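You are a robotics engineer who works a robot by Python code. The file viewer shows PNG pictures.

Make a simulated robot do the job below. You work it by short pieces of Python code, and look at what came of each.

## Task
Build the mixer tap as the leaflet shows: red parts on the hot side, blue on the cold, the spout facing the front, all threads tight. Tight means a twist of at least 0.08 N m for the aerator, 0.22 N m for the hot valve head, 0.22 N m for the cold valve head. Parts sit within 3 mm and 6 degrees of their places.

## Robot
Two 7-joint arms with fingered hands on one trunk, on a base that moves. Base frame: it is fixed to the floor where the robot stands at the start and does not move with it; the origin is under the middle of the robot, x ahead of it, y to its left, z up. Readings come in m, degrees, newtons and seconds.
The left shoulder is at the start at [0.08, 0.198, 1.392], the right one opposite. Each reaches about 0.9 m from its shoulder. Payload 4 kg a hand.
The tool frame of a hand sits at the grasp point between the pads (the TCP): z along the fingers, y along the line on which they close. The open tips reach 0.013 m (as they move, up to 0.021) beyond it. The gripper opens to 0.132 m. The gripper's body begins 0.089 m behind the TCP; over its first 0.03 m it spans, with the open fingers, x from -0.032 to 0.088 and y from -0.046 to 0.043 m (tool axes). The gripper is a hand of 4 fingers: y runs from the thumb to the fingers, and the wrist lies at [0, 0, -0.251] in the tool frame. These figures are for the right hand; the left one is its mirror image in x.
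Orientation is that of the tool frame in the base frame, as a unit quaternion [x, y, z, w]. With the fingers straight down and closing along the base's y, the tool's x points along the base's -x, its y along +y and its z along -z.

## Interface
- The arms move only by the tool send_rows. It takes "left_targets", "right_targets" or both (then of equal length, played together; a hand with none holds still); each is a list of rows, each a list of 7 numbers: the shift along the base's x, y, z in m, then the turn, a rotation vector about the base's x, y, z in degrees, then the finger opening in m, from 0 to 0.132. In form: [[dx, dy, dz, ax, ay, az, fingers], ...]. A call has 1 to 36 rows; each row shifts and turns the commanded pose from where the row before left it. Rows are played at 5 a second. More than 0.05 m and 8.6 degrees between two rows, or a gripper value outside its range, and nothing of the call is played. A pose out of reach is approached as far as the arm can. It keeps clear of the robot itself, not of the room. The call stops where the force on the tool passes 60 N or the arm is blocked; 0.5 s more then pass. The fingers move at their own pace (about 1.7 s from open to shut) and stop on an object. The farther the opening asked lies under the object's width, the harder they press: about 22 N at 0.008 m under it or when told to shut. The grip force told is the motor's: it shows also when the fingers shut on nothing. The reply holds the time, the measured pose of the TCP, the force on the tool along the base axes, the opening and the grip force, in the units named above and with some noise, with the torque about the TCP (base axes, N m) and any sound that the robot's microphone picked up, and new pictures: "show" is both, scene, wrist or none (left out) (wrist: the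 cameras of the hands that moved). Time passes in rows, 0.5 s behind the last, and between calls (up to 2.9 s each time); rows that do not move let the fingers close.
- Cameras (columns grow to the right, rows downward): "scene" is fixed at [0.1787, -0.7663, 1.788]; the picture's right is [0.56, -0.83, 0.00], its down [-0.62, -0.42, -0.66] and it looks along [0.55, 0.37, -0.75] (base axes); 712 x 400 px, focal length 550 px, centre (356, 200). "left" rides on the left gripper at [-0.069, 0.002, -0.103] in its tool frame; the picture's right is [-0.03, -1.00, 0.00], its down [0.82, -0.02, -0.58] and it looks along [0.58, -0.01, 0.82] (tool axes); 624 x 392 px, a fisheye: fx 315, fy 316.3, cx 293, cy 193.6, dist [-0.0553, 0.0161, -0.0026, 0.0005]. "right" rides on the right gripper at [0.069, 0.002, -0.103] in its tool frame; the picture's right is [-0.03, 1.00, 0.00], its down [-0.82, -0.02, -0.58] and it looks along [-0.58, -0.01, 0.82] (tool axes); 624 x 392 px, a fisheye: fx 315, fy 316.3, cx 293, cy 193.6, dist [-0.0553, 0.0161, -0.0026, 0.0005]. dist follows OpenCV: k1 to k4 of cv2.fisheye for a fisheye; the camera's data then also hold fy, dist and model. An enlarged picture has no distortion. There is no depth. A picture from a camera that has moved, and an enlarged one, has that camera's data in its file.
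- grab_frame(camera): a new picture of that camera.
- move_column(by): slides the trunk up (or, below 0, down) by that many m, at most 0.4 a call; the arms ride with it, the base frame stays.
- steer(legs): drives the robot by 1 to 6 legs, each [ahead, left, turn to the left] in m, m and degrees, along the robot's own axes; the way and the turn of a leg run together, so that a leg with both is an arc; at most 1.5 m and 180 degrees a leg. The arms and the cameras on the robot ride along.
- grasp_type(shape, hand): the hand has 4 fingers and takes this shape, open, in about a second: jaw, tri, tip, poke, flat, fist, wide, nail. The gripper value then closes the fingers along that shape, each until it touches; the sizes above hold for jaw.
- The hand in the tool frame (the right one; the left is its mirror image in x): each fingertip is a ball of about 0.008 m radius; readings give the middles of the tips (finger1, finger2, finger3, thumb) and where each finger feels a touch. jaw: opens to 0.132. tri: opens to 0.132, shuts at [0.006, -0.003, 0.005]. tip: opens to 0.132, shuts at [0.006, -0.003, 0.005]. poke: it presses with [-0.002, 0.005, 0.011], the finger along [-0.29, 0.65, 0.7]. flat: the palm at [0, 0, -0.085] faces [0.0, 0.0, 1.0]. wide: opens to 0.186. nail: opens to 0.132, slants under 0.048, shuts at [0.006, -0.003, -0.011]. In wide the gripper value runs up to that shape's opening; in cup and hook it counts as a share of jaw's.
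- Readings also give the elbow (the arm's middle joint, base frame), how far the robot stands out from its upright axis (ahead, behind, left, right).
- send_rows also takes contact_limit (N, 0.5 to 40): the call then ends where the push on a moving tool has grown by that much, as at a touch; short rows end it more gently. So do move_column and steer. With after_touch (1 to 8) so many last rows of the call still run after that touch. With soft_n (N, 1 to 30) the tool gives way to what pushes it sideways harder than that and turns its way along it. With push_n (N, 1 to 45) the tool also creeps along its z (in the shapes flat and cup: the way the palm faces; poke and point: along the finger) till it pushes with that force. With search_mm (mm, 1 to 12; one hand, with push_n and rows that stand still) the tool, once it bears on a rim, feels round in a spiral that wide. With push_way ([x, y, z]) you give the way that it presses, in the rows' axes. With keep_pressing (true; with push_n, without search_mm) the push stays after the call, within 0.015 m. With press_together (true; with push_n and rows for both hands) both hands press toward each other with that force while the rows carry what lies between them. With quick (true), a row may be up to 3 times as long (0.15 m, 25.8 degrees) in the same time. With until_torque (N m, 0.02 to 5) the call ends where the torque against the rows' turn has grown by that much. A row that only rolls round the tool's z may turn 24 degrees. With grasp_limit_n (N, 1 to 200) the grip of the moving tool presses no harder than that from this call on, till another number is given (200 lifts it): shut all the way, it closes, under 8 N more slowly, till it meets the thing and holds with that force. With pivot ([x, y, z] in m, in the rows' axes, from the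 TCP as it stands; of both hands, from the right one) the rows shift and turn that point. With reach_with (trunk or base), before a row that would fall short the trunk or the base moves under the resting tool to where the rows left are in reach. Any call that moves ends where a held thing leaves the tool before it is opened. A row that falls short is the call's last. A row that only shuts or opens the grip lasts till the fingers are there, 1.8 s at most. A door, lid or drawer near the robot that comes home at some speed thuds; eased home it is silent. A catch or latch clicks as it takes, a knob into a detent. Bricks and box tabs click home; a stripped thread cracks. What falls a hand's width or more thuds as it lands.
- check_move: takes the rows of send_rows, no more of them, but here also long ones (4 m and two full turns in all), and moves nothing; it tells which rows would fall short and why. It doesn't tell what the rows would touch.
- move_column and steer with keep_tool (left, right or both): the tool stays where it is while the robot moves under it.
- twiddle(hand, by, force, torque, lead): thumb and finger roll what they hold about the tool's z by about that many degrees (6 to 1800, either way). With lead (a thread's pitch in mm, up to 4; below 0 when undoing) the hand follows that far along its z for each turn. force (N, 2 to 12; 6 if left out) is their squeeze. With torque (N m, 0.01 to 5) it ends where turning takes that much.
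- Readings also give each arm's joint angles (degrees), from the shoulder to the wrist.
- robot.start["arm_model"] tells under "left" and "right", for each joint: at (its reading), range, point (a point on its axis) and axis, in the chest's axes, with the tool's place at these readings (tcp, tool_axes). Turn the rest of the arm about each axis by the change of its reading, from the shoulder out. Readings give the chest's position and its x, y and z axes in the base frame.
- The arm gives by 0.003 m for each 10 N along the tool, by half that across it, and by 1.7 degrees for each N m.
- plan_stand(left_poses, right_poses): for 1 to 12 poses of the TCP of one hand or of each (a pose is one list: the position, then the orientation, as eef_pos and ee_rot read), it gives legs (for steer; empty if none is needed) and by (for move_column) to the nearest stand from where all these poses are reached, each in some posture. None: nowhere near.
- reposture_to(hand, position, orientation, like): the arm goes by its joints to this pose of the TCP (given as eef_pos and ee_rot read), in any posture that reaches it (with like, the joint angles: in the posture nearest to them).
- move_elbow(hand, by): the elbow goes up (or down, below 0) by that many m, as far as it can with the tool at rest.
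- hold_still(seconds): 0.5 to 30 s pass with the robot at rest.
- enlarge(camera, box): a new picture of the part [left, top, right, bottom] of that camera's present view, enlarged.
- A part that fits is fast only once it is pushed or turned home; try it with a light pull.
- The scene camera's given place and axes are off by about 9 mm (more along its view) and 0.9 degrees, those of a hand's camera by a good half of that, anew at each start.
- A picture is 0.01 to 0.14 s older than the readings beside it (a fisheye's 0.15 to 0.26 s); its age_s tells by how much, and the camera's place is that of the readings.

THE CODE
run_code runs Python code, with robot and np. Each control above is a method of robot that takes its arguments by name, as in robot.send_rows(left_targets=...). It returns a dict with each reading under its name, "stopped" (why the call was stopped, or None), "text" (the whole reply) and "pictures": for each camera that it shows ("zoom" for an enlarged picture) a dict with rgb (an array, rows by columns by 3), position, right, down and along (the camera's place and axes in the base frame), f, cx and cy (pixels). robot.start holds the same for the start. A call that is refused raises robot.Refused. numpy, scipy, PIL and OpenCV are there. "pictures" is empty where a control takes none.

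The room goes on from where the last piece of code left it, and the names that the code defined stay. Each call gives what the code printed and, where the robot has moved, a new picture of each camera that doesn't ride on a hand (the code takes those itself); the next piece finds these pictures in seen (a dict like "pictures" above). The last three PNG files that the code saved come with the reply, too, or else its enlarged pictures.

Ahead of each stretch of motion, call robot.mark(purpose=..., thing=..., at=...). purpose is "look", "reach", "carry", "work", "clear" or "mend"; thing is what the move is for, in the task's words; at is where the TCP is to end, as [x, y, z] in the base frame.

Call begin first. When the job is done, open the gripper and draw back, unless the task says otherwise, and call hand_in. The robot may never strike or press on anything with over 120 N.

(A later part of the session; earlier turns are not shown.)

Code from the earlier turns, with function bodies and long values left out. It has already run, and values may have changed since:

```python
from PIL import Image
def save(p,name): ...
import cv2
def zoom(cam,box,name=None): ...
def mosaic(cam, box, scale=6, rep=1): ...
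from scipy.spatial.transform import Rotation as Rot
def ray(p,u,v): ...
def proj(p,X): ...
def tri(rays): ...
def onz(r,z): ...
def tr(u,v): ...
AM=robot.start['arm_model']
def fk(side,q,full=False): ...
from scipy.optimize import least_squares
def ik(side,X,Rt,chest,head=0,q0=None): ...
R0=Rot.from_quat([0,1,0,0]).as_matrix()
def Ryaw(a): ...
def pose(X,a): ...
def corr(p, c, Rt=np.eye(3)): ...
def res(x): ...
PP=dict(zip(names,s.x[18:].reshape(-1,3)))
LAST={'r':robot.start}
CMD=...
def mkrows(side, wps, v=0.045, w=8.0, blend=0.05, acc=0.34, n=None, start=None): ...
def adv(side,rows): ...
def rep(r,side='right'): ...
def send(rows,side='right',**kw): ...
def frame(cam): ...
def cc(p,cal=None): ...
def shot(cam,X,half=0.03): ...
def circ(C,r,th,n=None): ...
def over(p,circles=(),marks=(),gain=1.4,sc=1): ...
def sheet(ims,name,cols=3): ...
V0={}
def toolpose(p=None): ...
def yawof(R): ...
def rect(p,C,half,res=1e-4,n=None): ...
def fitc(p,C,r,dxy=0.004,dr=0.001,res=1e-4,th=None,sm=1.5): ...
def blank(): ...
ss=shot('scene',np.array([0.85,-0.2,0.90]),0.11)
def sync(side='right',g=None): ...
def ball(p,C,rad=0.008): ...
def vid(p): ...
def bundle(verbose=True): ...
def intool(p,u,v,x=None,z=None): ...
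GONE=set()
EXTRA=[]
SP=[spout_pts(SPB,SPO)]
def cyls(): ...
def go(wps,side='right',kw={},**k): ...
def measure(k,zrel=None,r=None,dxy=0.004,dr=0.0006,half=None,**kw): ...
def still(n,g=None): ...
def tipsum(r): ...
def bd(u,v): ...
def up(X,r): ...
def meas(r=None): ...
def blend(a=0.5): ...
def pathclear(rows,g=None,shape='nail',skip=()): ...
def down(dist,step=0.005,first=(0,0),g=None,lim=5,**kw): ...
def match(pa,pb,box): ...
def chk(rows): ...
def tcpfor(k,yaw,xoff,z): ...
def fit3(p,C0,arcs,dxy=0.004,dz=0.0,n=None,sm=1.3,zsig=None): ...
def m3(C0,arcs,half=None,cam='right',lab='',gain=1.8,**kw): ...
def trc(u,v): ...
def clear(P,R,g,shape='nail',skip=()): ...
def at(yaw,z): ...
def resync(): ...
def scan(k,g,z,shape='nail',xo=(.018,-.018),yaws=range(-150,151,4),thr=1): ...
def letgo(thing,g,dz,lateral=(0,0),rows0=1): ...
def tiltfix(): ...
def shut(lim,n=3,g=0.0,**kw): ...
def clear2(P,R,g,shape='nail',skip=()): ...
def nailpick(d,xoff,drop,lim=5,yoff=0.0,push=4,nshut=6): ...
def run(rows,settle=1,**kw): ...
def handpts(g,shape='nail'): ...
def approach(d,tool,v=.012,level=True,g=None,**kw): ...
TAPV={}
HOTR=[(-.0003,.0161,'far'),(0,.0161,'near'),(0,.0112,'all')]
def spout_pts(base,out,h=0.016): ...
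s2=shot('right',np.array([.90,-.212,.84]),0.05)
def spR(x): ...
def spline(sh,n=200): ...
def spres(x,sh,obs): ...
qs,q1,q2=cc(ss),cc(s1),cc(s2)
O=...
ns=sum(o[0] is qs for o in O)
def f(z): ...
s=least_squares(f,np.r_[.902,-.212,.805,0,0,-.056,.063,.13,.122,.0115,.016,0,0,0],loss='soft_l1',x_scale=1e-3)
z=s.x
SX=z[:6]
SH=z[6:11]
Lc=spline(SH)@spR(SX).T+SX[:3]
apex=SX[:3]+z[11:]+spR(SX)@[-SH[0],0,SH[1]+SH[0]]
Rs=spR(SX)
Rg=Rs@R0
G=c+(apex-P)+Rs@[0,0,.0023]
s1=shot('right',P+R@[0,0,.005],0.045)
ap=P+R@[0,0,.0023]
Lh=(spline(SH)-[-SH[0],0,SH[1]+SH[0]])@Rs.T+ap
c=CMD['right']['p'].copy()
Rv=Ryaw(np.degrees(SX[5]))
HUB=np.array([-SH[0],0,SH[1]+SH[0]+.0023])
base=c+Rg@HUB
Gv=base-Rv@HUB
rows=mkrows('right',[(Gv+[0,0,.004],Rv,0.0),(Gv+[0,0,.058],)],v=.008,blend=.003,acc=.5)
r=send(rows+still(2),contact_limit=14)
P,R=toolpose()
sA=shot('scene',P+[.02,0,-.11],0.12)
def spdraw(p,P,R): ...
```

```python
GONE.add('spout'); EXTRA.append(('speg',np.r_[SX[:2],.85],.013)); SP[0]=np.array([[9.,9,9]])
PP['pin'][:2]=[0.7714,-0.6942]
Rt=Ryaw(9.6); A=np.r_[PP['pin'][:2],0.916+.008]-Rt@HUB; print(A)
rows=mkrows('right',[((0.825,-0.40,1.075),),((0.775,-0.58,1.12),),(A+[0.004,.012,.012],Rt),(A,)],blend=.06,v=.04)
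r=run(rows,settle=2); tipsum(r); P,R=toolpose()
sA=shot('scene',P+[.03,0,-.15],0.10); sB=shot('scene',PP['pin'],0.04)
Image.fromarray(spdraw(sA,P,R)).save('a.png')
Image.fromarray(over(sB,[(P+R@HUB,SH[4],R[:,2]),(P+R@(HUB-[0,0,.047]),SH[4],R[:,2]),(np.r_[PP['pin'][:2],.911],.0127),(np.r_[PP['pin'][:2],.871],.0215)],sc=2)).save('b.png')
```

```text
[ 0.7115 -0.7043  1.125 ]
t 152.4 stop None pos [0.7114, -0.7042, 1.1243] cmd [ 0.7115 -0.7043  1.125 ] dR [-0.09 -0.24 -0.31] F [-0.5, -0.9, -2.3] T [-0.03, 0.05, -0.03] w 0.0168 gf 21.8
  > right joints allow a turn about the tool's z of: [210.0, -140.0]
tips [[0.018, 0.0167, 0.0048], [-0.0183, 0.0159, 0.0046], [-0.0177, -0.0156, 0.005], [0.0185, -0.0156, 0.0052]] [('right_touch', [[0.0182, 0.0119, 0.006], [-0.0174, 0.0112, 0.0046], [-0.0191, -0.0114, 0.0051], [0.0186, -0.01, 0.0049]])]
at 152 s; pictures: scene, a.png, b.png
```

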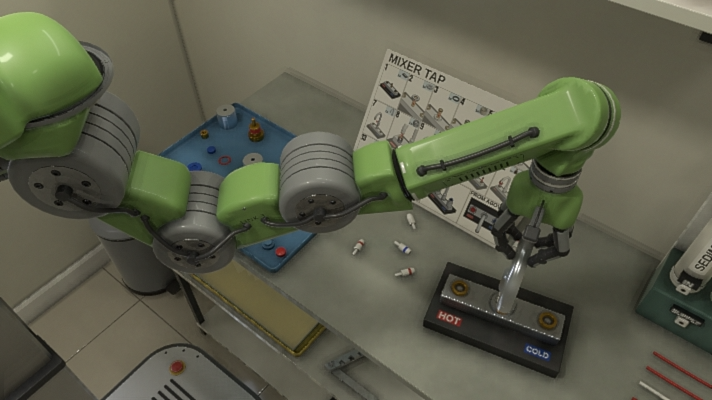

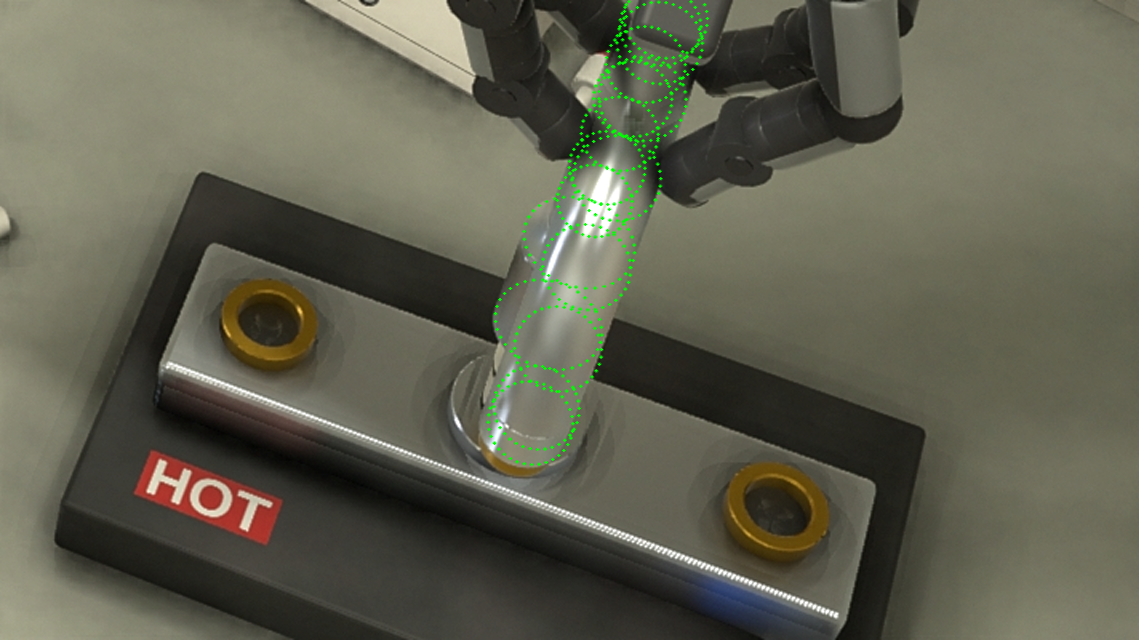

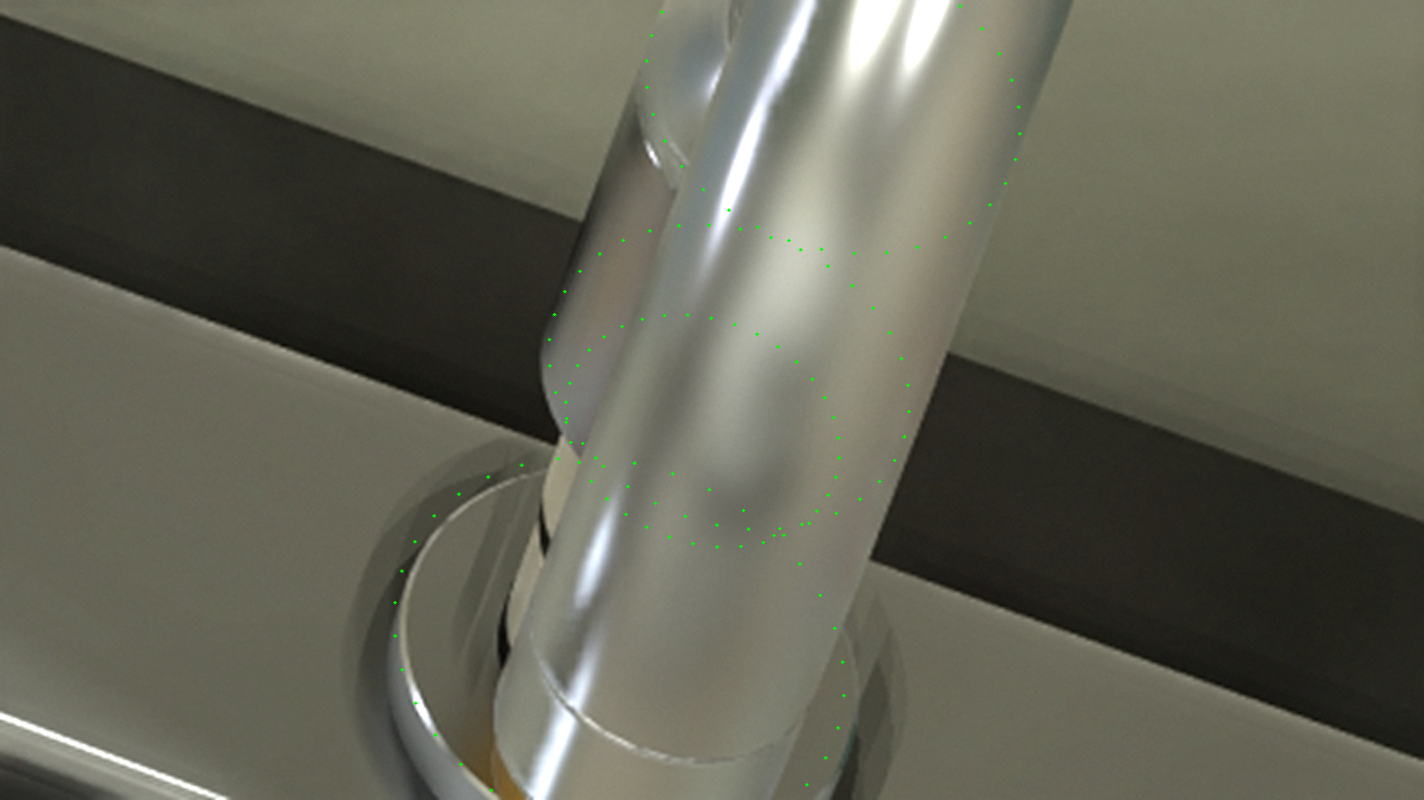

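```python
q=cc(sB); H0=P+R@HUB
def fh(z):
    x=np.r_[H0[:2]+z[:2],H0[2],0,0,0]
    return spres(x,SH,[(q,'h',(u/2,v/2)) for u,v in[(581,222),(635,95),(560,287)]]+[(q,'b',(u/2,v/2)) for u,v in[(540,355),(545,390),(563,432),(580,455)]])/.0002
s=least_squares(fh,[0,0],x_scale=1e-3); Hs=H0+np.r_[s.x,0]; print('hub (scene)',Hs,s.fun.round(1))
ims=[]
for k in('hot','cold'):
    d,im=m3(PP[k]*[1,1,0]+[0,0,.8713],HOTR,dxy=.004,lab=k+' scene',half=.04,cam='scene'); TAPV[k,'s']=d+P
    d,im=m3(PP[k]*[1,1,0]+[0,0,.8713],HOTR,dxy=.004,lab=k+' hand',half=.03); TAPV[k]=d; ims.append(im[::2,::2])
print('scene: pin-hub',((TAPV['hot','s']+TAPV['cold','s'])/2-Hs)*1000)
print('hand: pin-hub',((TAPV['hot']+TAPV['cold'])/2-R@HUB)*1000, np.linalg.norm(TAPV['hot']-TAPV['cold']))
sheet(ims,'a.png')
```

```text
hub (scene) [ 0.7693 -0.6946  0.9222] [ 1.3 -2.4  0.4  0.9  0.4 -0.  -0.5]
hot scene rel [  46.37   91.89 -251.61] tool [-59.61  84.22 251.5 ] score 0.78 abs [ 0.756  -0.612   0.8713]
hot hand rel [  44.29   89.24 -251.61] tool [-57.13  81.94 251.5 ] score 0.56 abs [ 0.754  -0.6147  0.8713]
cold scene rel [  74.43  -75.37 -251.61] tool [-60.04 -85.38 252.27] score 0.75 abs [ 0.7841 -0.7793  0.8713]
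cold hand rel [  75.99  -73.68 -251.61] tool [-61.85 -83.96 252.27] score 0.55 abs [ 0.7857 -0.7776  0.8713]
scene: pin-hub [  0.7292  -1.0138 -50.8969]
hand: pin-hub [ -0.7776  -1.3687 -50.8969] 0.16596754790445833
at 152 s; pictures: a.png
```

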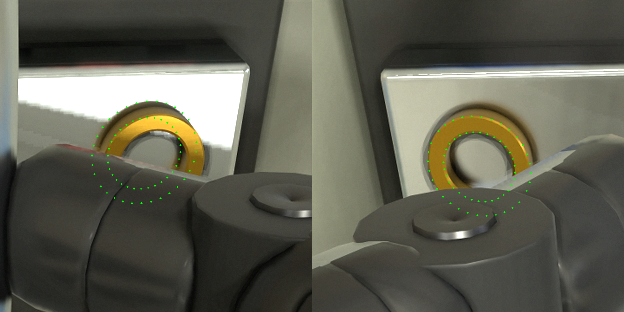

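```python
r=down(0.058,step=0.003,first=(0.0005,-0.0011),lim=5,soft_n=2); tipsum(r); P,R=toolpose(); print(P,P+R@HUB)
sB=shot('scene',PP['pin'],0.05)
Image.fromarray(over(sB,[(P+R@HUB,SH[4],R[:,2])],sc=1.5)).save('b.png')
```

```text
t 157.0 stop stopped in row 21 (right hand): the force on the tool changed by as much as was asked; the commanded pose now lies on the row's line, as far along as the tool got pos [0.7124, -0.7051, 1.0737] cmd [ 0.7115 -0.7053  1.0663] dR [ 0.06 -0.68 -0.31] F [4.2, 1.0, -0.9] T [0.0, 0.04, -0.03] w 0.0155 gf 21.8
  > right joints allow a turn about the tool's z of: [210.0, -150.0]
  > heard: snap
  > stopped in row 21 (right hand): the force on the tool changed by as much as was asked; the commanded pose now lies on the row's line, as far along as the tool got
tips [[0.0184, 0.0133, 0.0044], [-0.0181, 0.0135, 0.0034], [-0.0186, -0.0118, 0.0032], [0.0186, -0.0121, 0.0042]] [('right_touch', [[0.018, 0.0106, 0.0056], [-0.0209, 0.011, 0.0089], [-0.0208, -0.0098, 0.0094], [0.0185, -0.0103, 0.0038]])]
[ 0.7111 -0.7046  1.0744] [ 0.773  -0.6947  0.8741]
at 157 s; pictures: scene, b.png
```

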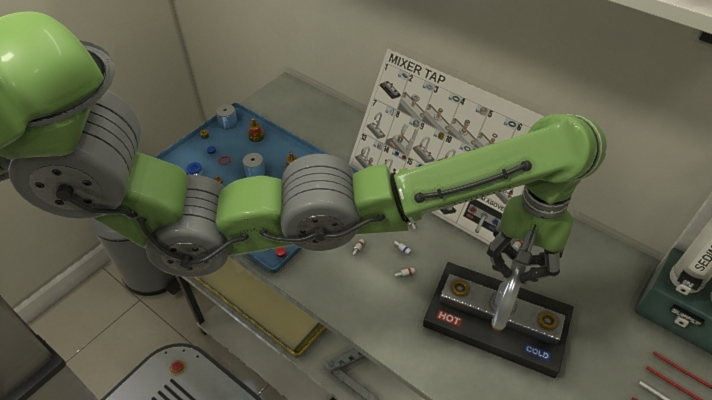

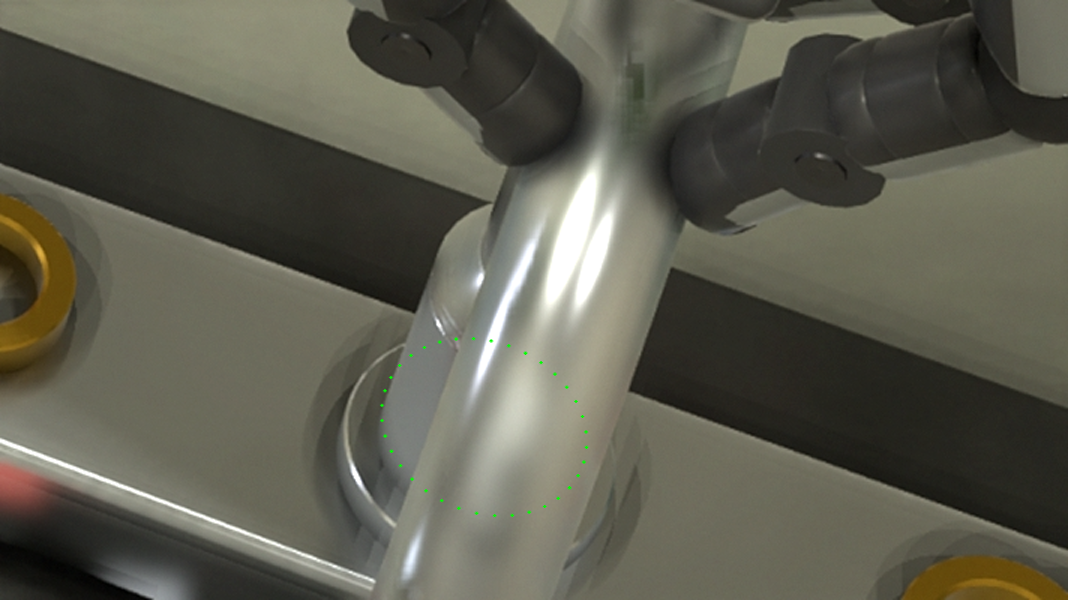

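```python
robot.mark(purpose='work',thing='spout (step 7), pull check',at=[0.712,-0.705,1.076])
z0=meas()[2]
r=send([[-0.0,0,0.001,0,0,0,0.0]]*5+still(2),contact_limit=5); frame('right'); tipsum(r); P,R=toolpose(); print(meas()[2]-z0)
sB2=shot('scene',PP['pin'],0.05)
sheet([over(sB)[:,150:500],over(sB2)[:,150:500],over(shot('right',P+R@[0,0,.005],0.045))[100:500]],'b.png')
```

```text
t 158.4 stop stopped in row 5 (right hand): the force on the tool changed by as much as was asked; the commanded pose now lies on the row's line, as far along as the tool got pos [0.7144, -0.704, 1.0746] cmd [ 0.7115 -0.7053  1.0791] dR [ 0.03 -0.34 -0.42] F [6.4, -0.3, -2.2] T [-0.01, 0.04, -0.04] w 0.0155 gf 21.4
  > right joints allow a turn about the tool's z of: [210.0, -150.0]
  > stopped in row 5 (right hand): the force on the tool changed by as much as was asked; the commanded pose now lies on the row's line, as far along as the tool got
tips [[0.0184, 0.0133, 0.0044], [-0.0181, 0.0135, 0.0034], [-0.0186, -0.0118, 0.0032], [0.0186, -0.0121, 0.0042]] [('right_touch', [[0.0188, 0.0109, 0.0051], [-0.0207, 0.0113, 0.0088], [-0.0214, -0.01, 0.0085], [0.0179, -0.0096, 0.0037]])]
0.00011584764972294437
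at 158 s; pictures: scene, b.png
```

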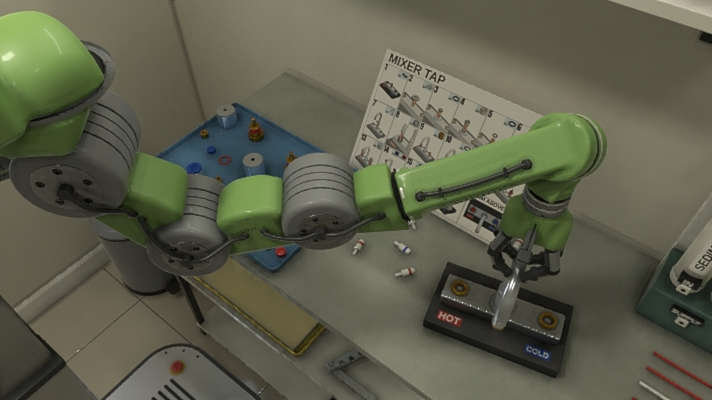

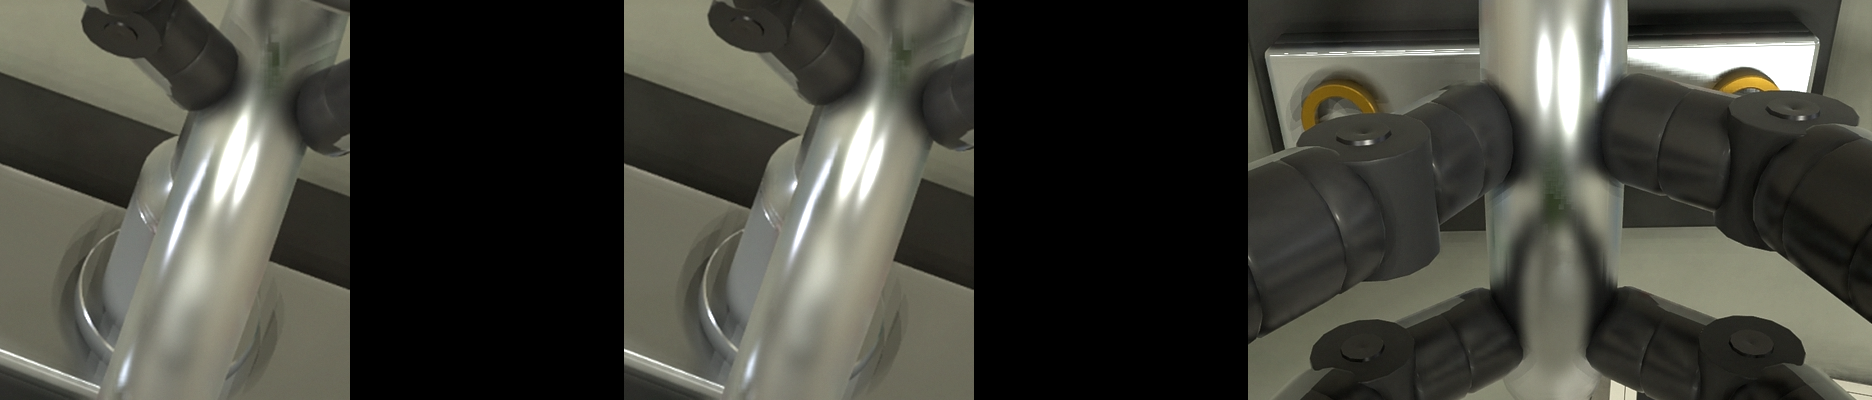

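```python
CMD['right']['p']=meas(); c=CMD['right']['p'].copy()
robot.mark(purpose='clear',thing='spout (step 7)',at=[0.70,-0.60,1.09])
st=dict(CMD['right']); st['g']=0.045
r=run(still(1,0.045)+mkrows('right',[(c+[0,0,.04],),((0.70,-0.60,1.09),)],start=st,blend=.02,v=.035)); P,R=toolpose()
SX2=np.r_[PP['pin'][:2],0.871,0,0,np.radians(9.3)]
SP[0]=(spline(SH)@spR(SX2).T+SX2[:3])[::4]; OUT=SX2[:3]+spR(SX2)@[-2*SH[0],0,SH[2]]; print(OUT)
s1=shot('right',OUT+[0,0,.01],0.04); s2=shot('scene',OUT,0.04); s3=shot('right',PP['pin']-[0,0,.02],0.05)
sheet([over(s1,[(OUT,SH[3])]),over(s3,[(SX2[:3],SH[4])]),over(s2,[(OUT,SH[3])]),over(V0['scene','aer'])],'a.png',cols=2)
```

```text
t 162.5 stop None pos [0.6974, -0.6037, 1.09] cmd [ 0.7  -0.6   1.09] dR [-0.08 -0.47 -0.42] F [0.4, 0.1, -0.7] T [0.0, 0.01, -0.01] w 0.0452 gf 0.0
  > right joints allow a turn about the tool's z of: [210.0, -150.0]
[ 0.6515 -0.7138  0.9966]
at 162 s; pictures: scene, a.png
```

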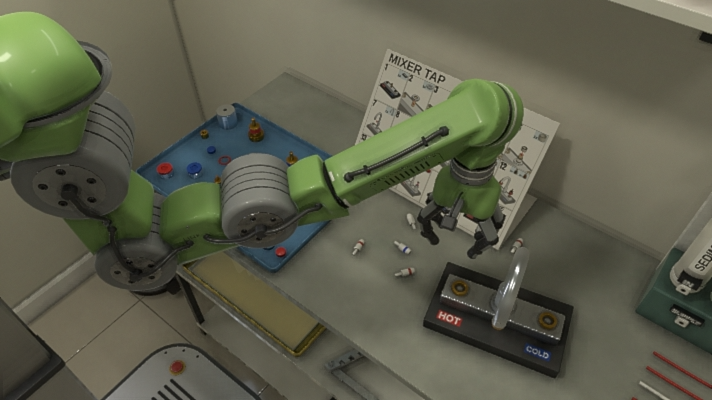

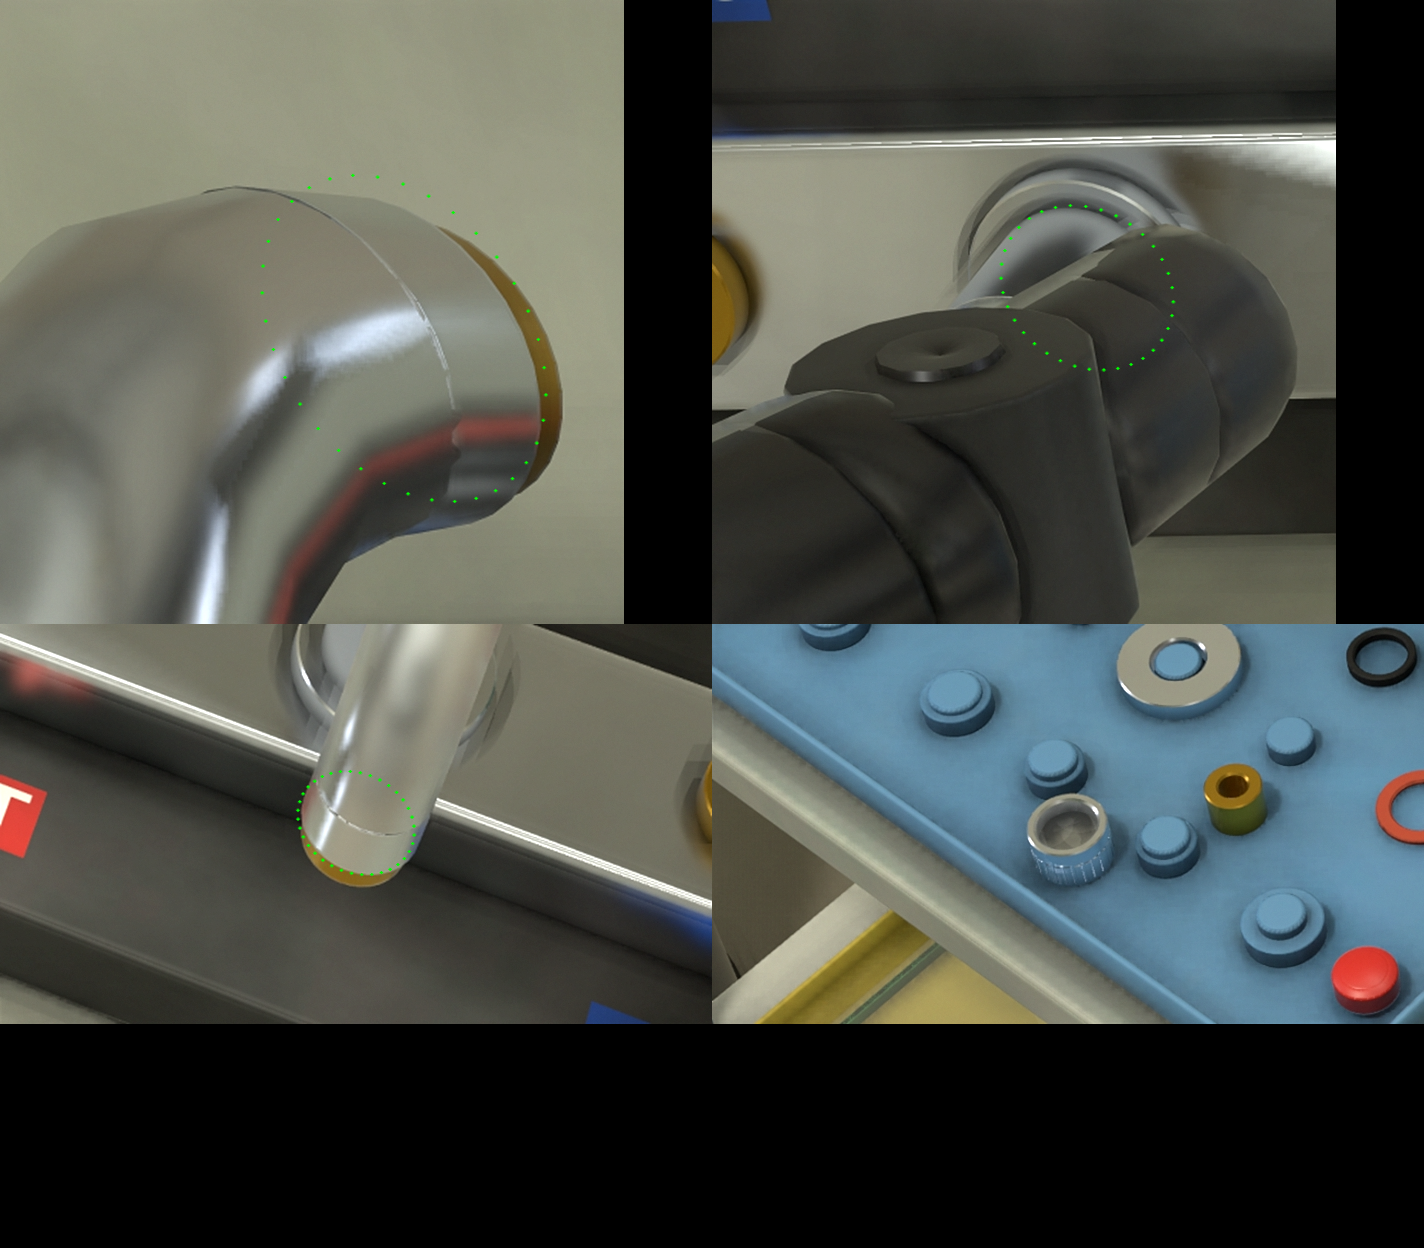

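```python
A1={'seam':[(235,187),(300,203),(360,245),(410,300),(440,355),(453,405)],'end':[(438,227),(480,262),(515,320),(535,375),(540,420),(532,470)],'brass':[(470,238),(510,275),(545,335),(562,400),(552,455)]}
A2={'seam':[(319,169),(335,191),(360,205),(395,211)],'end':[(303,211),(325,239),(360,250),(395,242)],'brass':[(312,238),(335,256),(362,262),(390,254)]}
q1,q2=cc(s1),cc(s2)
def f(z):
    r=[z[7:10]/.0012]
    for q,A_,off in((q1,A1,z[7:10]),(q2,A2,0)):
        for k,dz,rad in(('seam',z[3],z[5]),('end',0,z[5]),('brass',-z[4],z[6])):
            C=z[:3]+off+[0,0,dz]; r.append([(np.linalg.norm(onz(ray(q,*uv),C[2])-C)-rad)/.0002 for uv in A_[k]])
    return np.concatenate(r)
s=least_squares(f,np.r_[OUT,.008,.005,.011,.01,0,0,0],x_scale=1e-3); print(s.cost,s.x)
OUT=s.x[:3]+s.x[7:10]/2; print('yaw',np.degrees(np.arctan2(*(PP['pin'][:2]-OUT[:2])[::-1])))
pa=V0['right','aer']; pb=V0['scene','aer']; pl_=V0['left','aer']
cs=[(PP['aer'],.0135),(PP['aer'],.0105),(PP['aer']-[0,0,.018],.0135),(PP['aer']-[0,0,.007],.0135)]
sheet([over(pa,cs)[162:462,162:462],over(pl_,cs)[162:462,162:462],cv2.resize(over(pb,cs)[125:275,281:431],(300,300),interpolation=cv2.INTER_CUBIC)],'a.png')
```

```text
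10.822431420403987 [ 0.6523 -0.714   0.9956  0.0155  0.0049  0.0108  0.0104  0.0008 -0.0008  0.0004]
yaw 9.657439422735761
at 162 s; pictures: a.png
```

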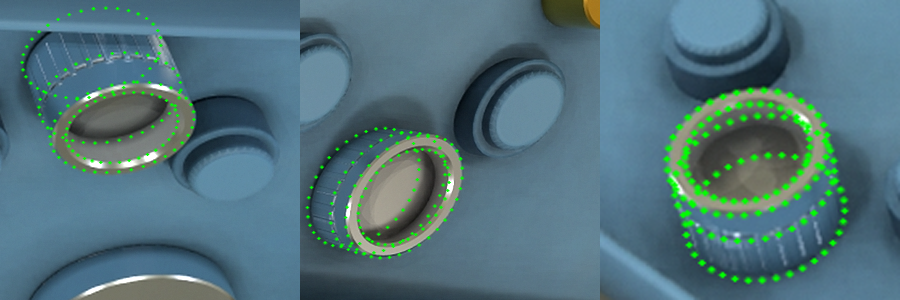

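```python
def Rt_(psi,phi): return Rot.from_euler('z',psi,degrees=True).as_matrix()@Rot.from_euler('y',-(90-phi),degrees=True).as_matrix()@R0
print(Rt_(0,35))
SX2[5]=np.radians(9.66); SX2[:3]+=OUT-(SX2[:3]+spR(SX2)@[-2*SH[0],0,SH[2]]); SP[0]=(spline(SH)@spR(SX2).T+SX2[:3])[::3]; SP[0]=SP[0][(SP[0][:,2]>OUT[2]+.006)|(SP[0][:,0]>.7)]
GP=np.array([.0183,0,.005])
for phi in(25,30,35,40,45):
    print(phi,'spout g.024',[int(clear(OUT-[0,0,.012]-Rt_(a,phi)@GP,Rt_(a,phi),.024,'tip')[0]) for a in range(-90,111,20)],'g.042',[int(clear(OUT-[0,0,.012]-Rt_(a,phi)@GP,Rt_(a,phi),.042,'tip')[0]) for a in range(-90,111,20)])
for phi in(30,35,40,45):
    print(phi,[(a,)+clear(np.r_[PP['aer'][:2],.8165]-Rt_(a,phi)@GP,Rt_(a,phi),.035,'tip',('aer',)) for a in range(-60,61,15)])
print(LAST['r']['right_joint angles'],LAST['r']['chest position']); blank()
```

```text
[[-0.5736  0.      0.8192]
 [ 0.      1.      0.    ]
 [-0.8192  0.     -0.5736]]
25 spout g.024 [3, 3, 3, 3, 4, 4, 3, 3, 3, 3, 3] g.042 [9, 9, 10, 11, 11, 12, 11, 11, 10, 9, 9]
30 spout g.024 [2, 3, 4, 4, 5, 5, 5, 4, 4, 3, 2] g.042 [8, 8, 10, 12, 13, 13, 13, 12, 10, 8, 8]
35 spout g.024 [3, 2, 3, 5, 6, 7, 6, 5, 3, 2, 3] g.042 [4, 8, 10, 12, 13, 14, 13, 12, 10, 8, 3]
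40 spout g.024 [-2, 3, 4, 5, 6, 7, 6, 5, 3, 3, -2] g.042 [-1, 7, 10, 12, 14, 14, 14, 12, 10, 7, -2]
45 spout g.024 [-7, 3, 4, 6, 7, 7, 7, 5, 4, 2, -7] g.042 [-7, 4, 10, 12, 14, 14, 14, 12, 9, 4, -7]
30 [(-60, -8.2, 'rim'), (-45, -7.8, 'rim'), (-30, -6.4, 'rim'), (-15, -4.5, 'rim'), (0, -3.1, 'rim'), (15, -5.7, 'rim'), (30, -7.0, 'rim'), (45, -8.2, 'rim'), (60, -8.7, 'rim')]
35 [(-60, -8.4, 'rim'), (-45, -7.2, 'rim'), (-30, -5.4, 'p3'), (-15, -2.7, 'rim'), (0, -1.1, 'rim'), (15, -5.5, 'p4'), (30, -6.1, 'rim'), (45, -7.6, 'rim'), (60, -8.7, 'rim')]
40 [(-60, -8.4, 'rim'), (-45, -6.6, 'rim'), (-30, -5.5, 'p3'), (-15, -1.9, 'p3'), (0, -0.0, 'p4'), (15, -5.5, 'p4'), (30, -5.8, 'p4'), (45, -7.1, 'rim'), (60, -8.5, 'rim')]
45 [(-60, -8.2, 'rim'), (-45, -5.8, 'rim'), (-30, -5.5, 'p3'), (-15, -1.9, 'p3'), (0, -0.0, 'p4'), (15, -5.5, 'p4'), (30, -5.8, 'p4'), (45, -6.8, 'rim'), (60, -8.1, 'rim')]
[42.2, 5.9, 87.4, 22.9, 113.7, 155.7, -31.2] [0.2926, -0.0649, 1.361]
at 162 s; pictures: z.png
```

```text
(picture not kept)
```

```python
def longrows(poses,g=0.034):
    p=CMD['right']['p'];R=CMD['right']['R'];rows=[]
    for X,Rn in poses:
        rows.append([float(a) for a in np.r_[X-p,np.degrees(Rot.from_matrix(Rn@R.T).as_rotvec()),g]]);p=X;R=Rn
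    return rows
def gp(X,psi,phi=40): R=Rt_(psi,phi); return (np.array(X)-R@GP,R)
AE=np.r_[PP['aer'][:2],.819]; AO=OUT-[0,0,.012]
poses=[gp((.72,-.35,.95),0,65),gp(AE+[0,0,.04],-4),gp(AE,-4),gp(AE+[0,0,.05],-4),gp((.70,-.4,.92),-35),gp(AO-[0,0,.02],-70),gp(AO,-70)]+[gp(AO,a) for a in range(-55,81,15)]
print(robot.check_move(right_targets=longrows(poses))['text'])
q=np.array(LAST['r']['right_joint angles'])
for X,Rn in poses:
    q,e=ik('right',X,Rn,np.array([.2926,-.0649,1.36]),-3.1,q); print(q.round(0),round(e,1))
blank()
```

```text
right hand would fall short: row 6, 7, 8, 9, 10, 11, 12, 13, 14, 15, 16, 17 (row 6: the arm would meet the robot's body; short by 0.313 m and 34.0 degrees; no clear posture reaches the last pose from here; it does with the base 0.0 m ahead and -0.45 to the left; it does with the tool turned by [-23.0, -9.0, -16.0] degrees about the base axes; with reach_with the robot looks for a place from which the rows are in reach)
right fingertips at the last pose, as now bent (base frame): [[0.62, -0.709, 0.984], [0.626, -0.687, 1.012], [0.685, -0.697, 1.012], [0.681, -0.72, 0.984]]
[ 14. -39.  61.  94. 150. 112.  38.] 0.0
[-61. -45.  34. 102. 111.  82. 137.] 0.0
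[-61. -42.  29.  97. 111.  76. 144.] 0.0
[-61. -46.  35. 103. 111.  83. 135.] 0.0
[  5. -48.  39. 110. 138.  66. 104.] 0.0
[ 47. -16.  43.  85. 142.  76.  89.] 0.0
[ 47. -16.  45.  86. 141.  79.  87.] 0.0
[ 55. -17.  45.  87. 161.  76.  66.] 0.0
[ 59.  16. -12. 121. 164.  95.  44.] 24.9
[ 62.  22. -12. 119. 164. 113.  23.] 57.4
[ 67.  30. -12. 111. 164. 131.  -2.] 73.6
[ 71.  36. -12.  98. 164. 146. -29.] 69.3
[ 73.  43. -12.  83. 164. 153. -52.] 47.4
[ 72.  51. -12.  64. 164. 154. -70.] 18.3
[ 70.  65. -12.  33. 164. 147. -85.] 4.0
[  68.   73.  -12.   19.  156.  147. -100.] 27.5
[  65.   75.  -12.   19.  138.  160. -122.] 50.7
at 162 s; pictures: scene, z.png
```

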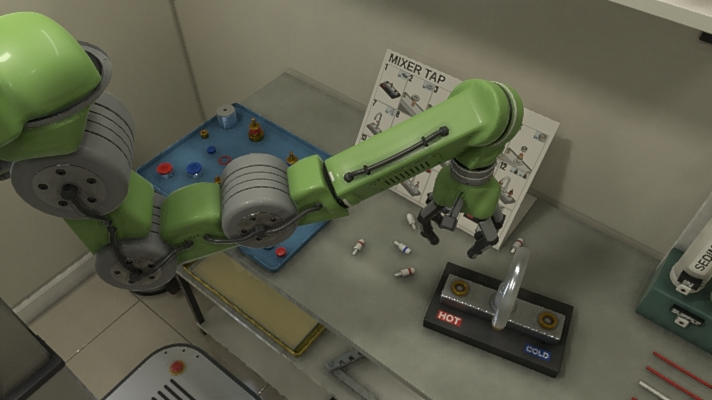

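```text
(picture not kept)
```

```python
def bodyok(q): return not(q[1]<0 and q[0]>0 and np.sin(np.radians(-q[1]))*np.sin(np.radians(q[0]))>0.165)
def ikb(X,Rn,chest,head,q0):
    Rc=Rot.from_euler('z',head,degrees=True).as_matrix(); Xc=Rc.T@(np.array(X)-chest); Rtc=Rc.T@Rn; rg=np.array(AM['right']['range'])+[2,-2]
    def f(q):
        x,r=fk('right',q); return np.r_[(x-Xc)*1000,Rot.from_matrix(r@Rtc.T).as_rotvec()*300,(q-q0)*0.002,100*max(0,(np.sin(np.radians(-q[1]))*np.sin(np.radians(q[0])) if q[1]<0 and q[0]>0 else 0)-.15)]
    s=least_squares(f,np.clip(q0,rg[:,0]+.1,rg[:,1]-.1),bounds=(rg[:,0],rg[:,1]),max_nfev=40); return s.x,np.linalg.norm(np.r_[s.fun[:6],s.fun[-1]])
CH=np.array([.2926,-.0649,1.36]); rng=np.random.default_rng(0)
def allsol(X,Rn,chest=CH,head=-3.1,n=14):
    o=[]
    for i in range(n):
        q,e=ikb(X,Rn,chest,head,np.r_[30,10,40,50,rng.uniform(-160,160,3)])
        if e<.5 and not any(np.abs(q[4:]-x[4:]).max()<45 for x in o): o.append(q)
    return [x.round(0) for x in o]
print('pick',allsol(*gp(AE,-4)))
for a in(-60,-20,20): print(a,allsol(*gp(AO,a)))
blank()
```

```text
pick [array([-61., -37.,  20., 103., -25., -78.,   6.]), array([-61., -39.,  23., 101., 111.,  77., 142.])]
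-60 [array([ 52., -11.,  33.,  95.,  19., -80., -63.]), array([ 52.,  -7.,  26., 100., 153.,  82.,  71.])]
-20 [array([  70.,    3.,   23.,   91.,   68., -100., -105.])]
20 [array([  74.,   20.,   37.,   43.,   96., -127., -131.])]
at 162 s; pictures: z.png
```

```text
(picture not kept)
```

```python
Rc=Rot.from_euler('z',-3.1,degrees=True).as_matrix()
def jpath(qa,qb,n=11):
    Xa=None;o=[]
    for t in np.linspace(0,1,n):
        X,Rn,pp=fk('right',qa*(1-t)+qb*t,True); o.append((CH+Rc@X,CH+Rc@pp[5],Rc@Rn[:,2]))
    a,b=o[0][0],o[-1][0]
    for X,Wr,z in o: print(X.round(3),Wr.round(3),z.round(2),round(np.linalg.norm(np.cross(X-a,(b-a)/np.linalg.norm(b-a))),3))
PRE=gp(AE+[0.0,0,.09],-4)
qb,e=ikb(*PRE,CH,-3.1,np.array([-61,-40,25,103,-25,-78,6.])); print(qb,e)
jpath(np.array(LAST['r']['right_joint angles']),qb)
q=qb
for X,Rn in [gp((.70,-.4,.92),-25),gp((.68,-.58,.95),-50)]+[gp(AO,a) for a in range(-70,61,10)]:
    q,e=ikb(X,Rn,CH,-3.1,q); print(round(np.degrees(np.arctan2(Rn[1,2],Rn[0,2]))),q.round(0),round(e,1))
blank()
```

```text
[-60.5002 -44.7303  32.2903 112.5897 -17.171  -90.2566  -0.2152] 3.208625724851205e-05
[ 0.695 -0.602  1.091] [ 0.691 -0.602  1.342] [ 0.01 -0.   -1.  ] 0.0
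[ 0.693 -0.656  1.088] [ 0.74  -0.533  1.302] [-0.19 -0.49 -0.85] 0.021
[ 0.735 -0.676  1.146] [ 0.771 -0.456  1.263] [-0.14 -0.87 -0.46] 0.044
[ 0.814 -0.624  1.228] [ 0.78  -0.375  1.225] [ 0.13 -0.99  0.01] 0.167
[ 0.895 -0.491  1.288] [ 0.769 -0.296  1.19 ] [ 0.5  -0.77  0.39] 0.301
[ 0.938 -0.304  1.291] [ 0.739 -0.226  1.159] [ 0.79 -0.31  0.52] 0.387
[ 0.921 -0.121  1.228] [ 0.693 -0.168  1.133] [0.91 0.19 0.38] 0.386
[0.853 0.002 1.119] [ 0.637 -0.127  1.112] [0.86 0.51 0.03] 0.302
[0.765 0.033 1.004] [ 0.576 -0.103  1.097] [ 0.75  0.54 -0.37] 0.174
[ 0.693 -0.021  0.929] [ 0.515 -0.098  1.089] [ 0.71  0.3  -0.64] 0.06
[ 0.652 -0.121  0.926] [ 0.46  -0.108  1.088] [ 0.76 -0.05 -0.64] 0.0
-25 [ 15. -36.  16. 125.  11. -65. -64.] 0.0
-50 [ 37. -14.   8. 122.  14. -79. -58.] 0.0
-70 [ 47.   3.  10. 109.  10. -87. -47.] 0.0
-60 [ 52.   1.  10. 110.  21. -85. -61.] 0.0
-50 [ 57.   4.   6. 112.  33. -86. -74.] 0.0
-40 [ 62.   5.   6. 110.  46. -89. -86.] 0.0
-30 [ 66.   8.   5. 107.  58. -95. -95.] 0.0
-20 [  70.   12.    5.  102.   69. -102. -103.] 0.0
-10 [  72.   17.    4.   96.   79. -110. -108.] 0.0
0 [  73.   22.    3.   89.   88. -118. -113.] 0.0
10 [  74.   28.    2.   81.   96. -126. -117.] 0.0
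20 [  74.   35.    0.   72.  102. -135. -121.] 0.0
30 [  73.   43.   -2.   61.  107. -142. -125.] 0.0
40 [  72.   52.   -5.   48.  108. -148. -133.] 0.0
50 [  70.   70.  -12.   22.   95. -139. -157.] 0.0
60 [  69.   73.  -12.   19.   95. -143. -161.] 18.7
at 162 s; pictures: z.png
```

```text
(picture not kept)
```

```python
q0=np.array(LAST['r']['right_joint angles'])
RM=Rt_(0,20); XM=np.array([0.60,-0.27,1.13])+0.251*RM[:,2]; print(XM)
rows=mkrows('right',[((0.76,-0.47,1.07),Rt_(4,60)),(XM,RM,0.035)],blend=.08)
q=q0;P_=CMD['right']['p'].copy();R_=CMD['right']['R'].copy()
for w in rows:
    P_=P_+w[:3];R_=Rot.from_rotvec(np.radians(w[3:6])).as_matrix()@R_; q,e=ikb(P_,R_,CH,-3.1,q); print(q.round(0),round(e,1))
print(robot.check_move(right_targets=rows)['text'].split('\n')[0])
jpath(q,qb); blank()
```

```text
[ 0.8359 -0.27    1.0442]
[ 41.   4.  87.  26. 116. 156. -29.] 0.0
[ 40.  -3.  86.  37. 121. 155. -25.] 0.0
[ 39. -11.  82.  54. 129. 151. -15.] 0.0
[ 37. -14.  72.  73. 138. 147.  -5.] 0.0
[ 34. -15.  59.  90. 148. 138.   7.] 0.0
[ 30. -18.  48. 104. 158. 125.  21.] 0.0
[ 24.  -4.  12. 129. 162. 116.  31.] 0.0
[ 14.   3. -12. 144. 162. 100.  46.] 13.3
[  3.  -4. -12. 142. 162.  78.  62.] 17.0
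[ -2.  -7. -12. 139. 162.  63.  73.] 12.0
[ -4.  -8. -12. 137. 162.  56.  78.] 7.7
right hand would fall short: row 8, 9, 10 (row 8: joint 4, 5 at its end (1 is at the shoulder); short by 0.01 m and 4.0 degrees; another posture of the arm reaches the last pose; with reach_with the robot looks for a place from which the rows are in reach)
[ 0.836 -0.266  1.045] [ 0.6   -0.261  1.132] [ 0.94 -0.02 -0.35] 0.0
[ 0.841 -0.271  1.095] [ 0.593 -0.238  1.125] [ 0.98 -0.13 -0.12] 0.042
[ 0.833 -0.235  1.152] [ 0.584 -0.216  1.118] [ 0.99 -0.07  0.13] 0.108
[ 0.809 -0.163  1.191] [ 0.573 -0.196  1.112] [0.94 0.13 0.31] 0.181
[ 0.771 -0.074  1.195] [ 0.56  -0.178  1.107] [0.84 0.41 0.35] 0.238
[0.723 0.008 1.158] [ 0.546 -0.161  1.103] [0.71 0.67 0.22] 0.261
[0.676 0.058 1.087] [ 0.53  -0.147  1.098] [ 0.58  0.81 -0.05] 0.242
[0.641 0.063 1.004] [ 0.514 -0.134  1.095] [ 0.51  0.78 -0.36] 0.186
[0.627 0.024 0.935] [ 0.496 -0.123  1.092] [ 0.52  0.58 -0.62] 0.114
[ 0.634 -0.045  0.905] [ 0.478 -0.115  1.09 ] [ 0.62  0.28 -0.73] 0.049
[ 0.652 -0.121  0.926] [ 0.46  -0.108  1.088] [ 0.76 -0.05 -0.64] 0.0
at 162 s; pictures: scene, z.png
```

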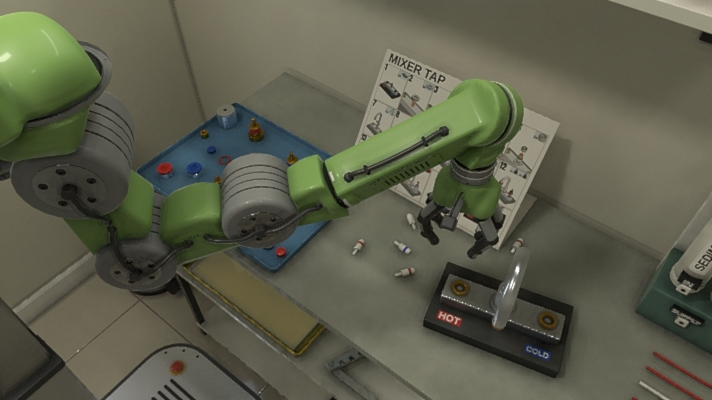

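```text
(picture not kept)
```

```python
def exc(qa,qb):
    X=np.array([CH+Rc@fk('right',qa*(1-t)+qb*t)[0] for t in np.linspace(0,1,15)]); a,b=X[0],X[-1]; u=(b-a)/np.linalg.norm(b-a)
    t=np.clip((X-a)@u,0,np.linalg.norm(b-a)); return np.linalg.norm(X-a-t[:,None]*u,axis=1).max(),X[:,2].min(),X[:,2].max(),X[:,0].max()
for W in[(0.58,-0.22,1.10),(0.55,-0.17,1.08)]:
  for psi,phi in[(-20,10),(-15,25),(-5,15),(0,25),(-30,20),(5,5)]:
    RM=Rt_(psi,phi); XM=np.array(W)+.251*RM[:,2]; q,e=ikb(XM,RM,CH,-3.1,np.array([-15,-30,35,100,120,50,80.])); print(W,psi,phi,XM.round(2),q.round(0),round(e,1),np.round(exc(q,qb),3))
blank()
```

```text
(0.58, -0.22, 1.1) -20 10 [ 0.81 -0.3   1.06] [-15. -34.  27. 113. 115.  48. 128.] 0.0 [0.242 0.909 1.164 0.818]
(0.58, -0.22, 1.1) -15 25 [ 0.8  -0.28  0.99] [-15. -36.  30. 111. 132.  56. 111.] 0.0 [0.253 0.907 1.157 0.817]
(0.58, -0.22, 1.1) -5 15 [ 0.82 -0.24  1.04] [-15. -36.  31. 111. 140.  40. 109.] 0.0 [0.243 0.904 1.155 0.824]
(0.58, -0.22, 1.1) 0 25 [ 0.81 -0.22  0.99] [-15. -38.  33. 109. 151.  48.  95.] 0.0 [0.249 0.904 1.153 0.819]
(0.58, -0.22, 1.1) -30 20 [ 0.78 -0.34  1.01] [-15. -35.  29. 111. 112.  64. 125.] 0.0 [0.256 0.911 1.167 0.809]
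(0.58, -0.22, 1.1) 5 5 [ 0.83 -0.2   1.08] [-15. -36.  31. 110. 155.  25. 102.] 0.0 [0.242 0.898 1.163 0.829]
(0.55, -0.17, 1.08) -20 10 [ 0.78 -0.25  1.04] [-30. -35.  24. 113.  97.  60. 139.] 0.0 [0.25  0.911 1.154 0.79 ]
(0.55, -0.17, 1.08) -15 25 [ 0.77 -0.23  0.97] [-30. -36.  26. 112. 115.  64. 125.] 0.0 [0.255 0.908 1.143 0.789]
(0.55, -0.17, 1.08) -5 15 [ 0.79 -0.19  1.02] [-30. -36.  26. 112. 117.  48. 129.] 0.0 [0.247 0.905 1.136 0.795]
(0.55, -0.17, 1.08) 0 25 [ 0.78 -0.17  0.97] [-30. -38.  29. 110. 131.  52. 115.] 0.0 [0.252 0.904 1.131 0.789]
(0.55, -0.17, 1.08) -30 20 [ 0.75 -0.29  0.99] [-30. -35.  25. 113.  98.  76. 134.] 0.0 [0.26  0.912 1.16  0.782]
(0.55, -0.17, 1.08) 5 5 [ 0.8  -0.15  1.06] [-30. -34.  22. 114. 120.  32. 133.] 0.0 [0.236 0.901 1.133 0.799]
at 162 s; pictures: z.png
```

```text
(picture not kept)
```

```python
CH2=CH-[0,0,.1]
for nm,X in{'seat1':(.69,-.155,.82),'hr':(.9,.05,.83),'hot':(.757,-.61,.88),'cold':(.76,-.75,.88)}.items():
    print(nm,allsol(X,Ryaw(0),CH2,n=10))
RM=Rt_(-10,15); XM=np.array([0.58,-0.22,1.10])+.251*RM[:,2]; qM,e=ikb(XM,RM,CH,-3.1,np.array([-15,-30,35,100,120,50,80.])); print(qM,e)
RM2=Rt_(5,15); XM2=np.array([0.55,-0.18,1.08])+.251*RM2[:,2]; qM2,e=ikb(XM2,RM2,CH,-3.1,np.array([-25,-36,30,110,0,-40,-20.])); print(XM,XM2,qM2,e,exc(qM,qM2))
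rows=mkrows('right',[((0.74,-0.47,1.07),Rt_(-15,62)),(XM,RM,0.035)],blend=.08)
print(robot.check_move(right_targets=rows)['text'].split('\n')[0]); blank()
```

```text
seat1 [array([-22., -32.,  73.,  67., 128., 137.,  57.]), array([ -22.,  -27.,   63.,   75.,   57., -144.,  -14.])]
hr []
hot [array([ 38.,  18.,  73.,   4., 141., 117.,  10.]), array([  38.,   18.,   53.,   35.,   50., -135.,  -81.])]
cold [array([ 47.,  66.,   4.,  18., 145., 108.,   5.]), array([  47.,   67.,    7.,   14.,   33., -106., -107.])]
[-14.9061 -35.4835  29.6738 111.2807 132.566   43.5018 114.7916] 6.991986676224282e-05
[ 0.8188 -0.2621  1.035 ] [ 0.7915 -0.1589  1.015 ] [-27.3713 -37.6631  27.2274 111.6373 -26.6483 -37.725  -43.2434] 3.42918376775323e-05 (np.float64(0.1455912446649835), np.float64(1.01503642944102), np.float64(1.163418934539779), np.float64(0.8230331184885256))
every row is in reach
at 162 s; pictures: scene, z.png
```

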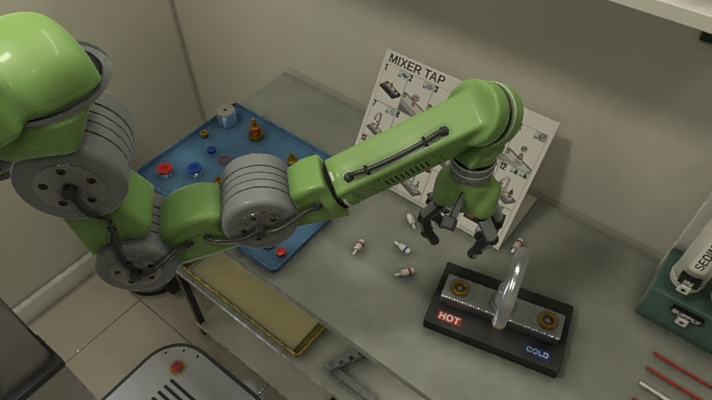

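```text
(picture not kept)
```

```python
robot.mark(purpose='reach',thing='aerator (step 8)',at=[float(x) for x in gp(AE,-4)[0]])
r=send(rows); print(r['right_joint angles'],r['chest position'])
r=robot.reposture_to(hand='right',position=[float(x) for x in XM2],orientation=[float(x) for x in Rot.from_matrix(RM2).as_quat()],like=[float(x) for x in qM2])
CMD['right'].update(p=XM2.copy(),R=RM2.copy()); rep(r); print(r['right_joint angles'],r['chest position']); frame('right')
X1,R1=gp(AE+[-.004,0,.035],-4)
rows=mkrows('right',[(X1+[0.01,0,.04],R1),(X1,)],blend=.03,v=.04)
print(robot.check_move(right_targets=rows)['text'].split('\n')[0]); print(pathclear(rows,shape='tip')); blank()
```

```text
t 166.0 stop None pos [0.8172, -0.2619, 1.0346] cmd [ 0.8188 -0.2621  1.035 ] dR [ 0.16 -0.57 -0.26] F [0.5, 0.5, -0.6] T [-0.03, -0.01, 0.01] w 0.0348 gf 0.0
  > right joints allow a turn about the tool's z of: [60.0, -310.0]
[-15.3, -29.8, 18.3, 119.0, 132.3, 45.2, 113.8] [0.2927, -0.065, 1.3587]
t 169.5 stop None pos [0.791, -0.1589, 1.0153] cmd [ 0.7915 -0.1589  1.015 ] dR [-0.31 -0.04  0.11] F [-0.1, 0.8, -0.1] T [0.02, -0.02, -0.01] w 0.0348 gf 0.1
[-27.4, -38.5, 28.3, 111.7, -26.3, -37.8, -43.9] [0.2925, -0.065, 1.3587]
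every row is in reach
[(130.5, 'seat1'), (122.3, 'aer'), (113.4, 'aer'), (103.4, 'seat1'), (82.8, 'seat1'), (57.2, 'aer'), (35.6, 'aer'), (24.6, 'aer')]
at 170 s; pictures: scene, z.png
```

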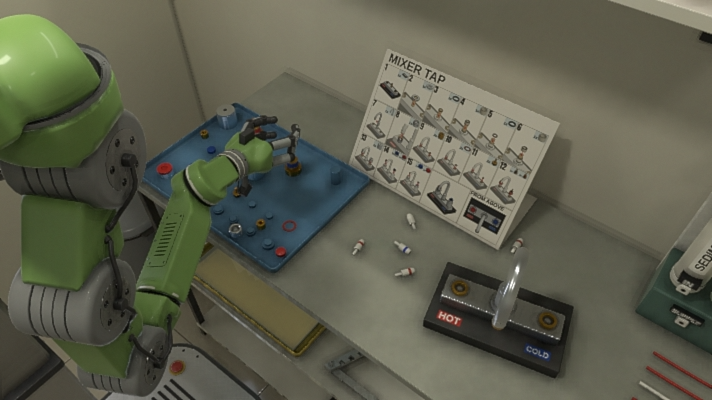

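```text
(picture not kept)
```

```python
r=run(rows); P,R=toolpose(); print(r['right_joint angles'])
AER=[(0,.0135,'far'),(0,.0105,'all'),(-.0175,.0137,'near')]
d,im=m3(PP['aer'],AER,dz=.002,dxy=.004,half=.045,gain=1.5)
sA=shot('scene',PP['aer']+[0,0,.02],0.06)
sheet([im,over(sA,[ball(sA,P+R@t) for t in np.array(r['right_fingertips'])]+[(PP['aer'],.0135)])],'a.png')
```

```text
t 171.5 stop None pos [0.6488, -0.1206, 0.871] cmd [ 0.6485 -0.1213  0.8712] dR [-0.17 -0.2   0.  ] F [-1.2, 0.0, -0.5] T [-0.03, -0.02, 0.0] w 0.0348 gf 0.1
  > right joints allow a turn about the tool's z of: [160.0, -180.0]
[-62.4, -41.8, 26.7, 106.4, -22.5, -83.8, 5.2]
 rel [ -3.16  -0.9  -49.2 ] tool [39.77 -1.12 29.13] score 0.39 abs [ 0.6454 -0.1207  0.821 ]
at 172 s; pictures: scene, a.png
```

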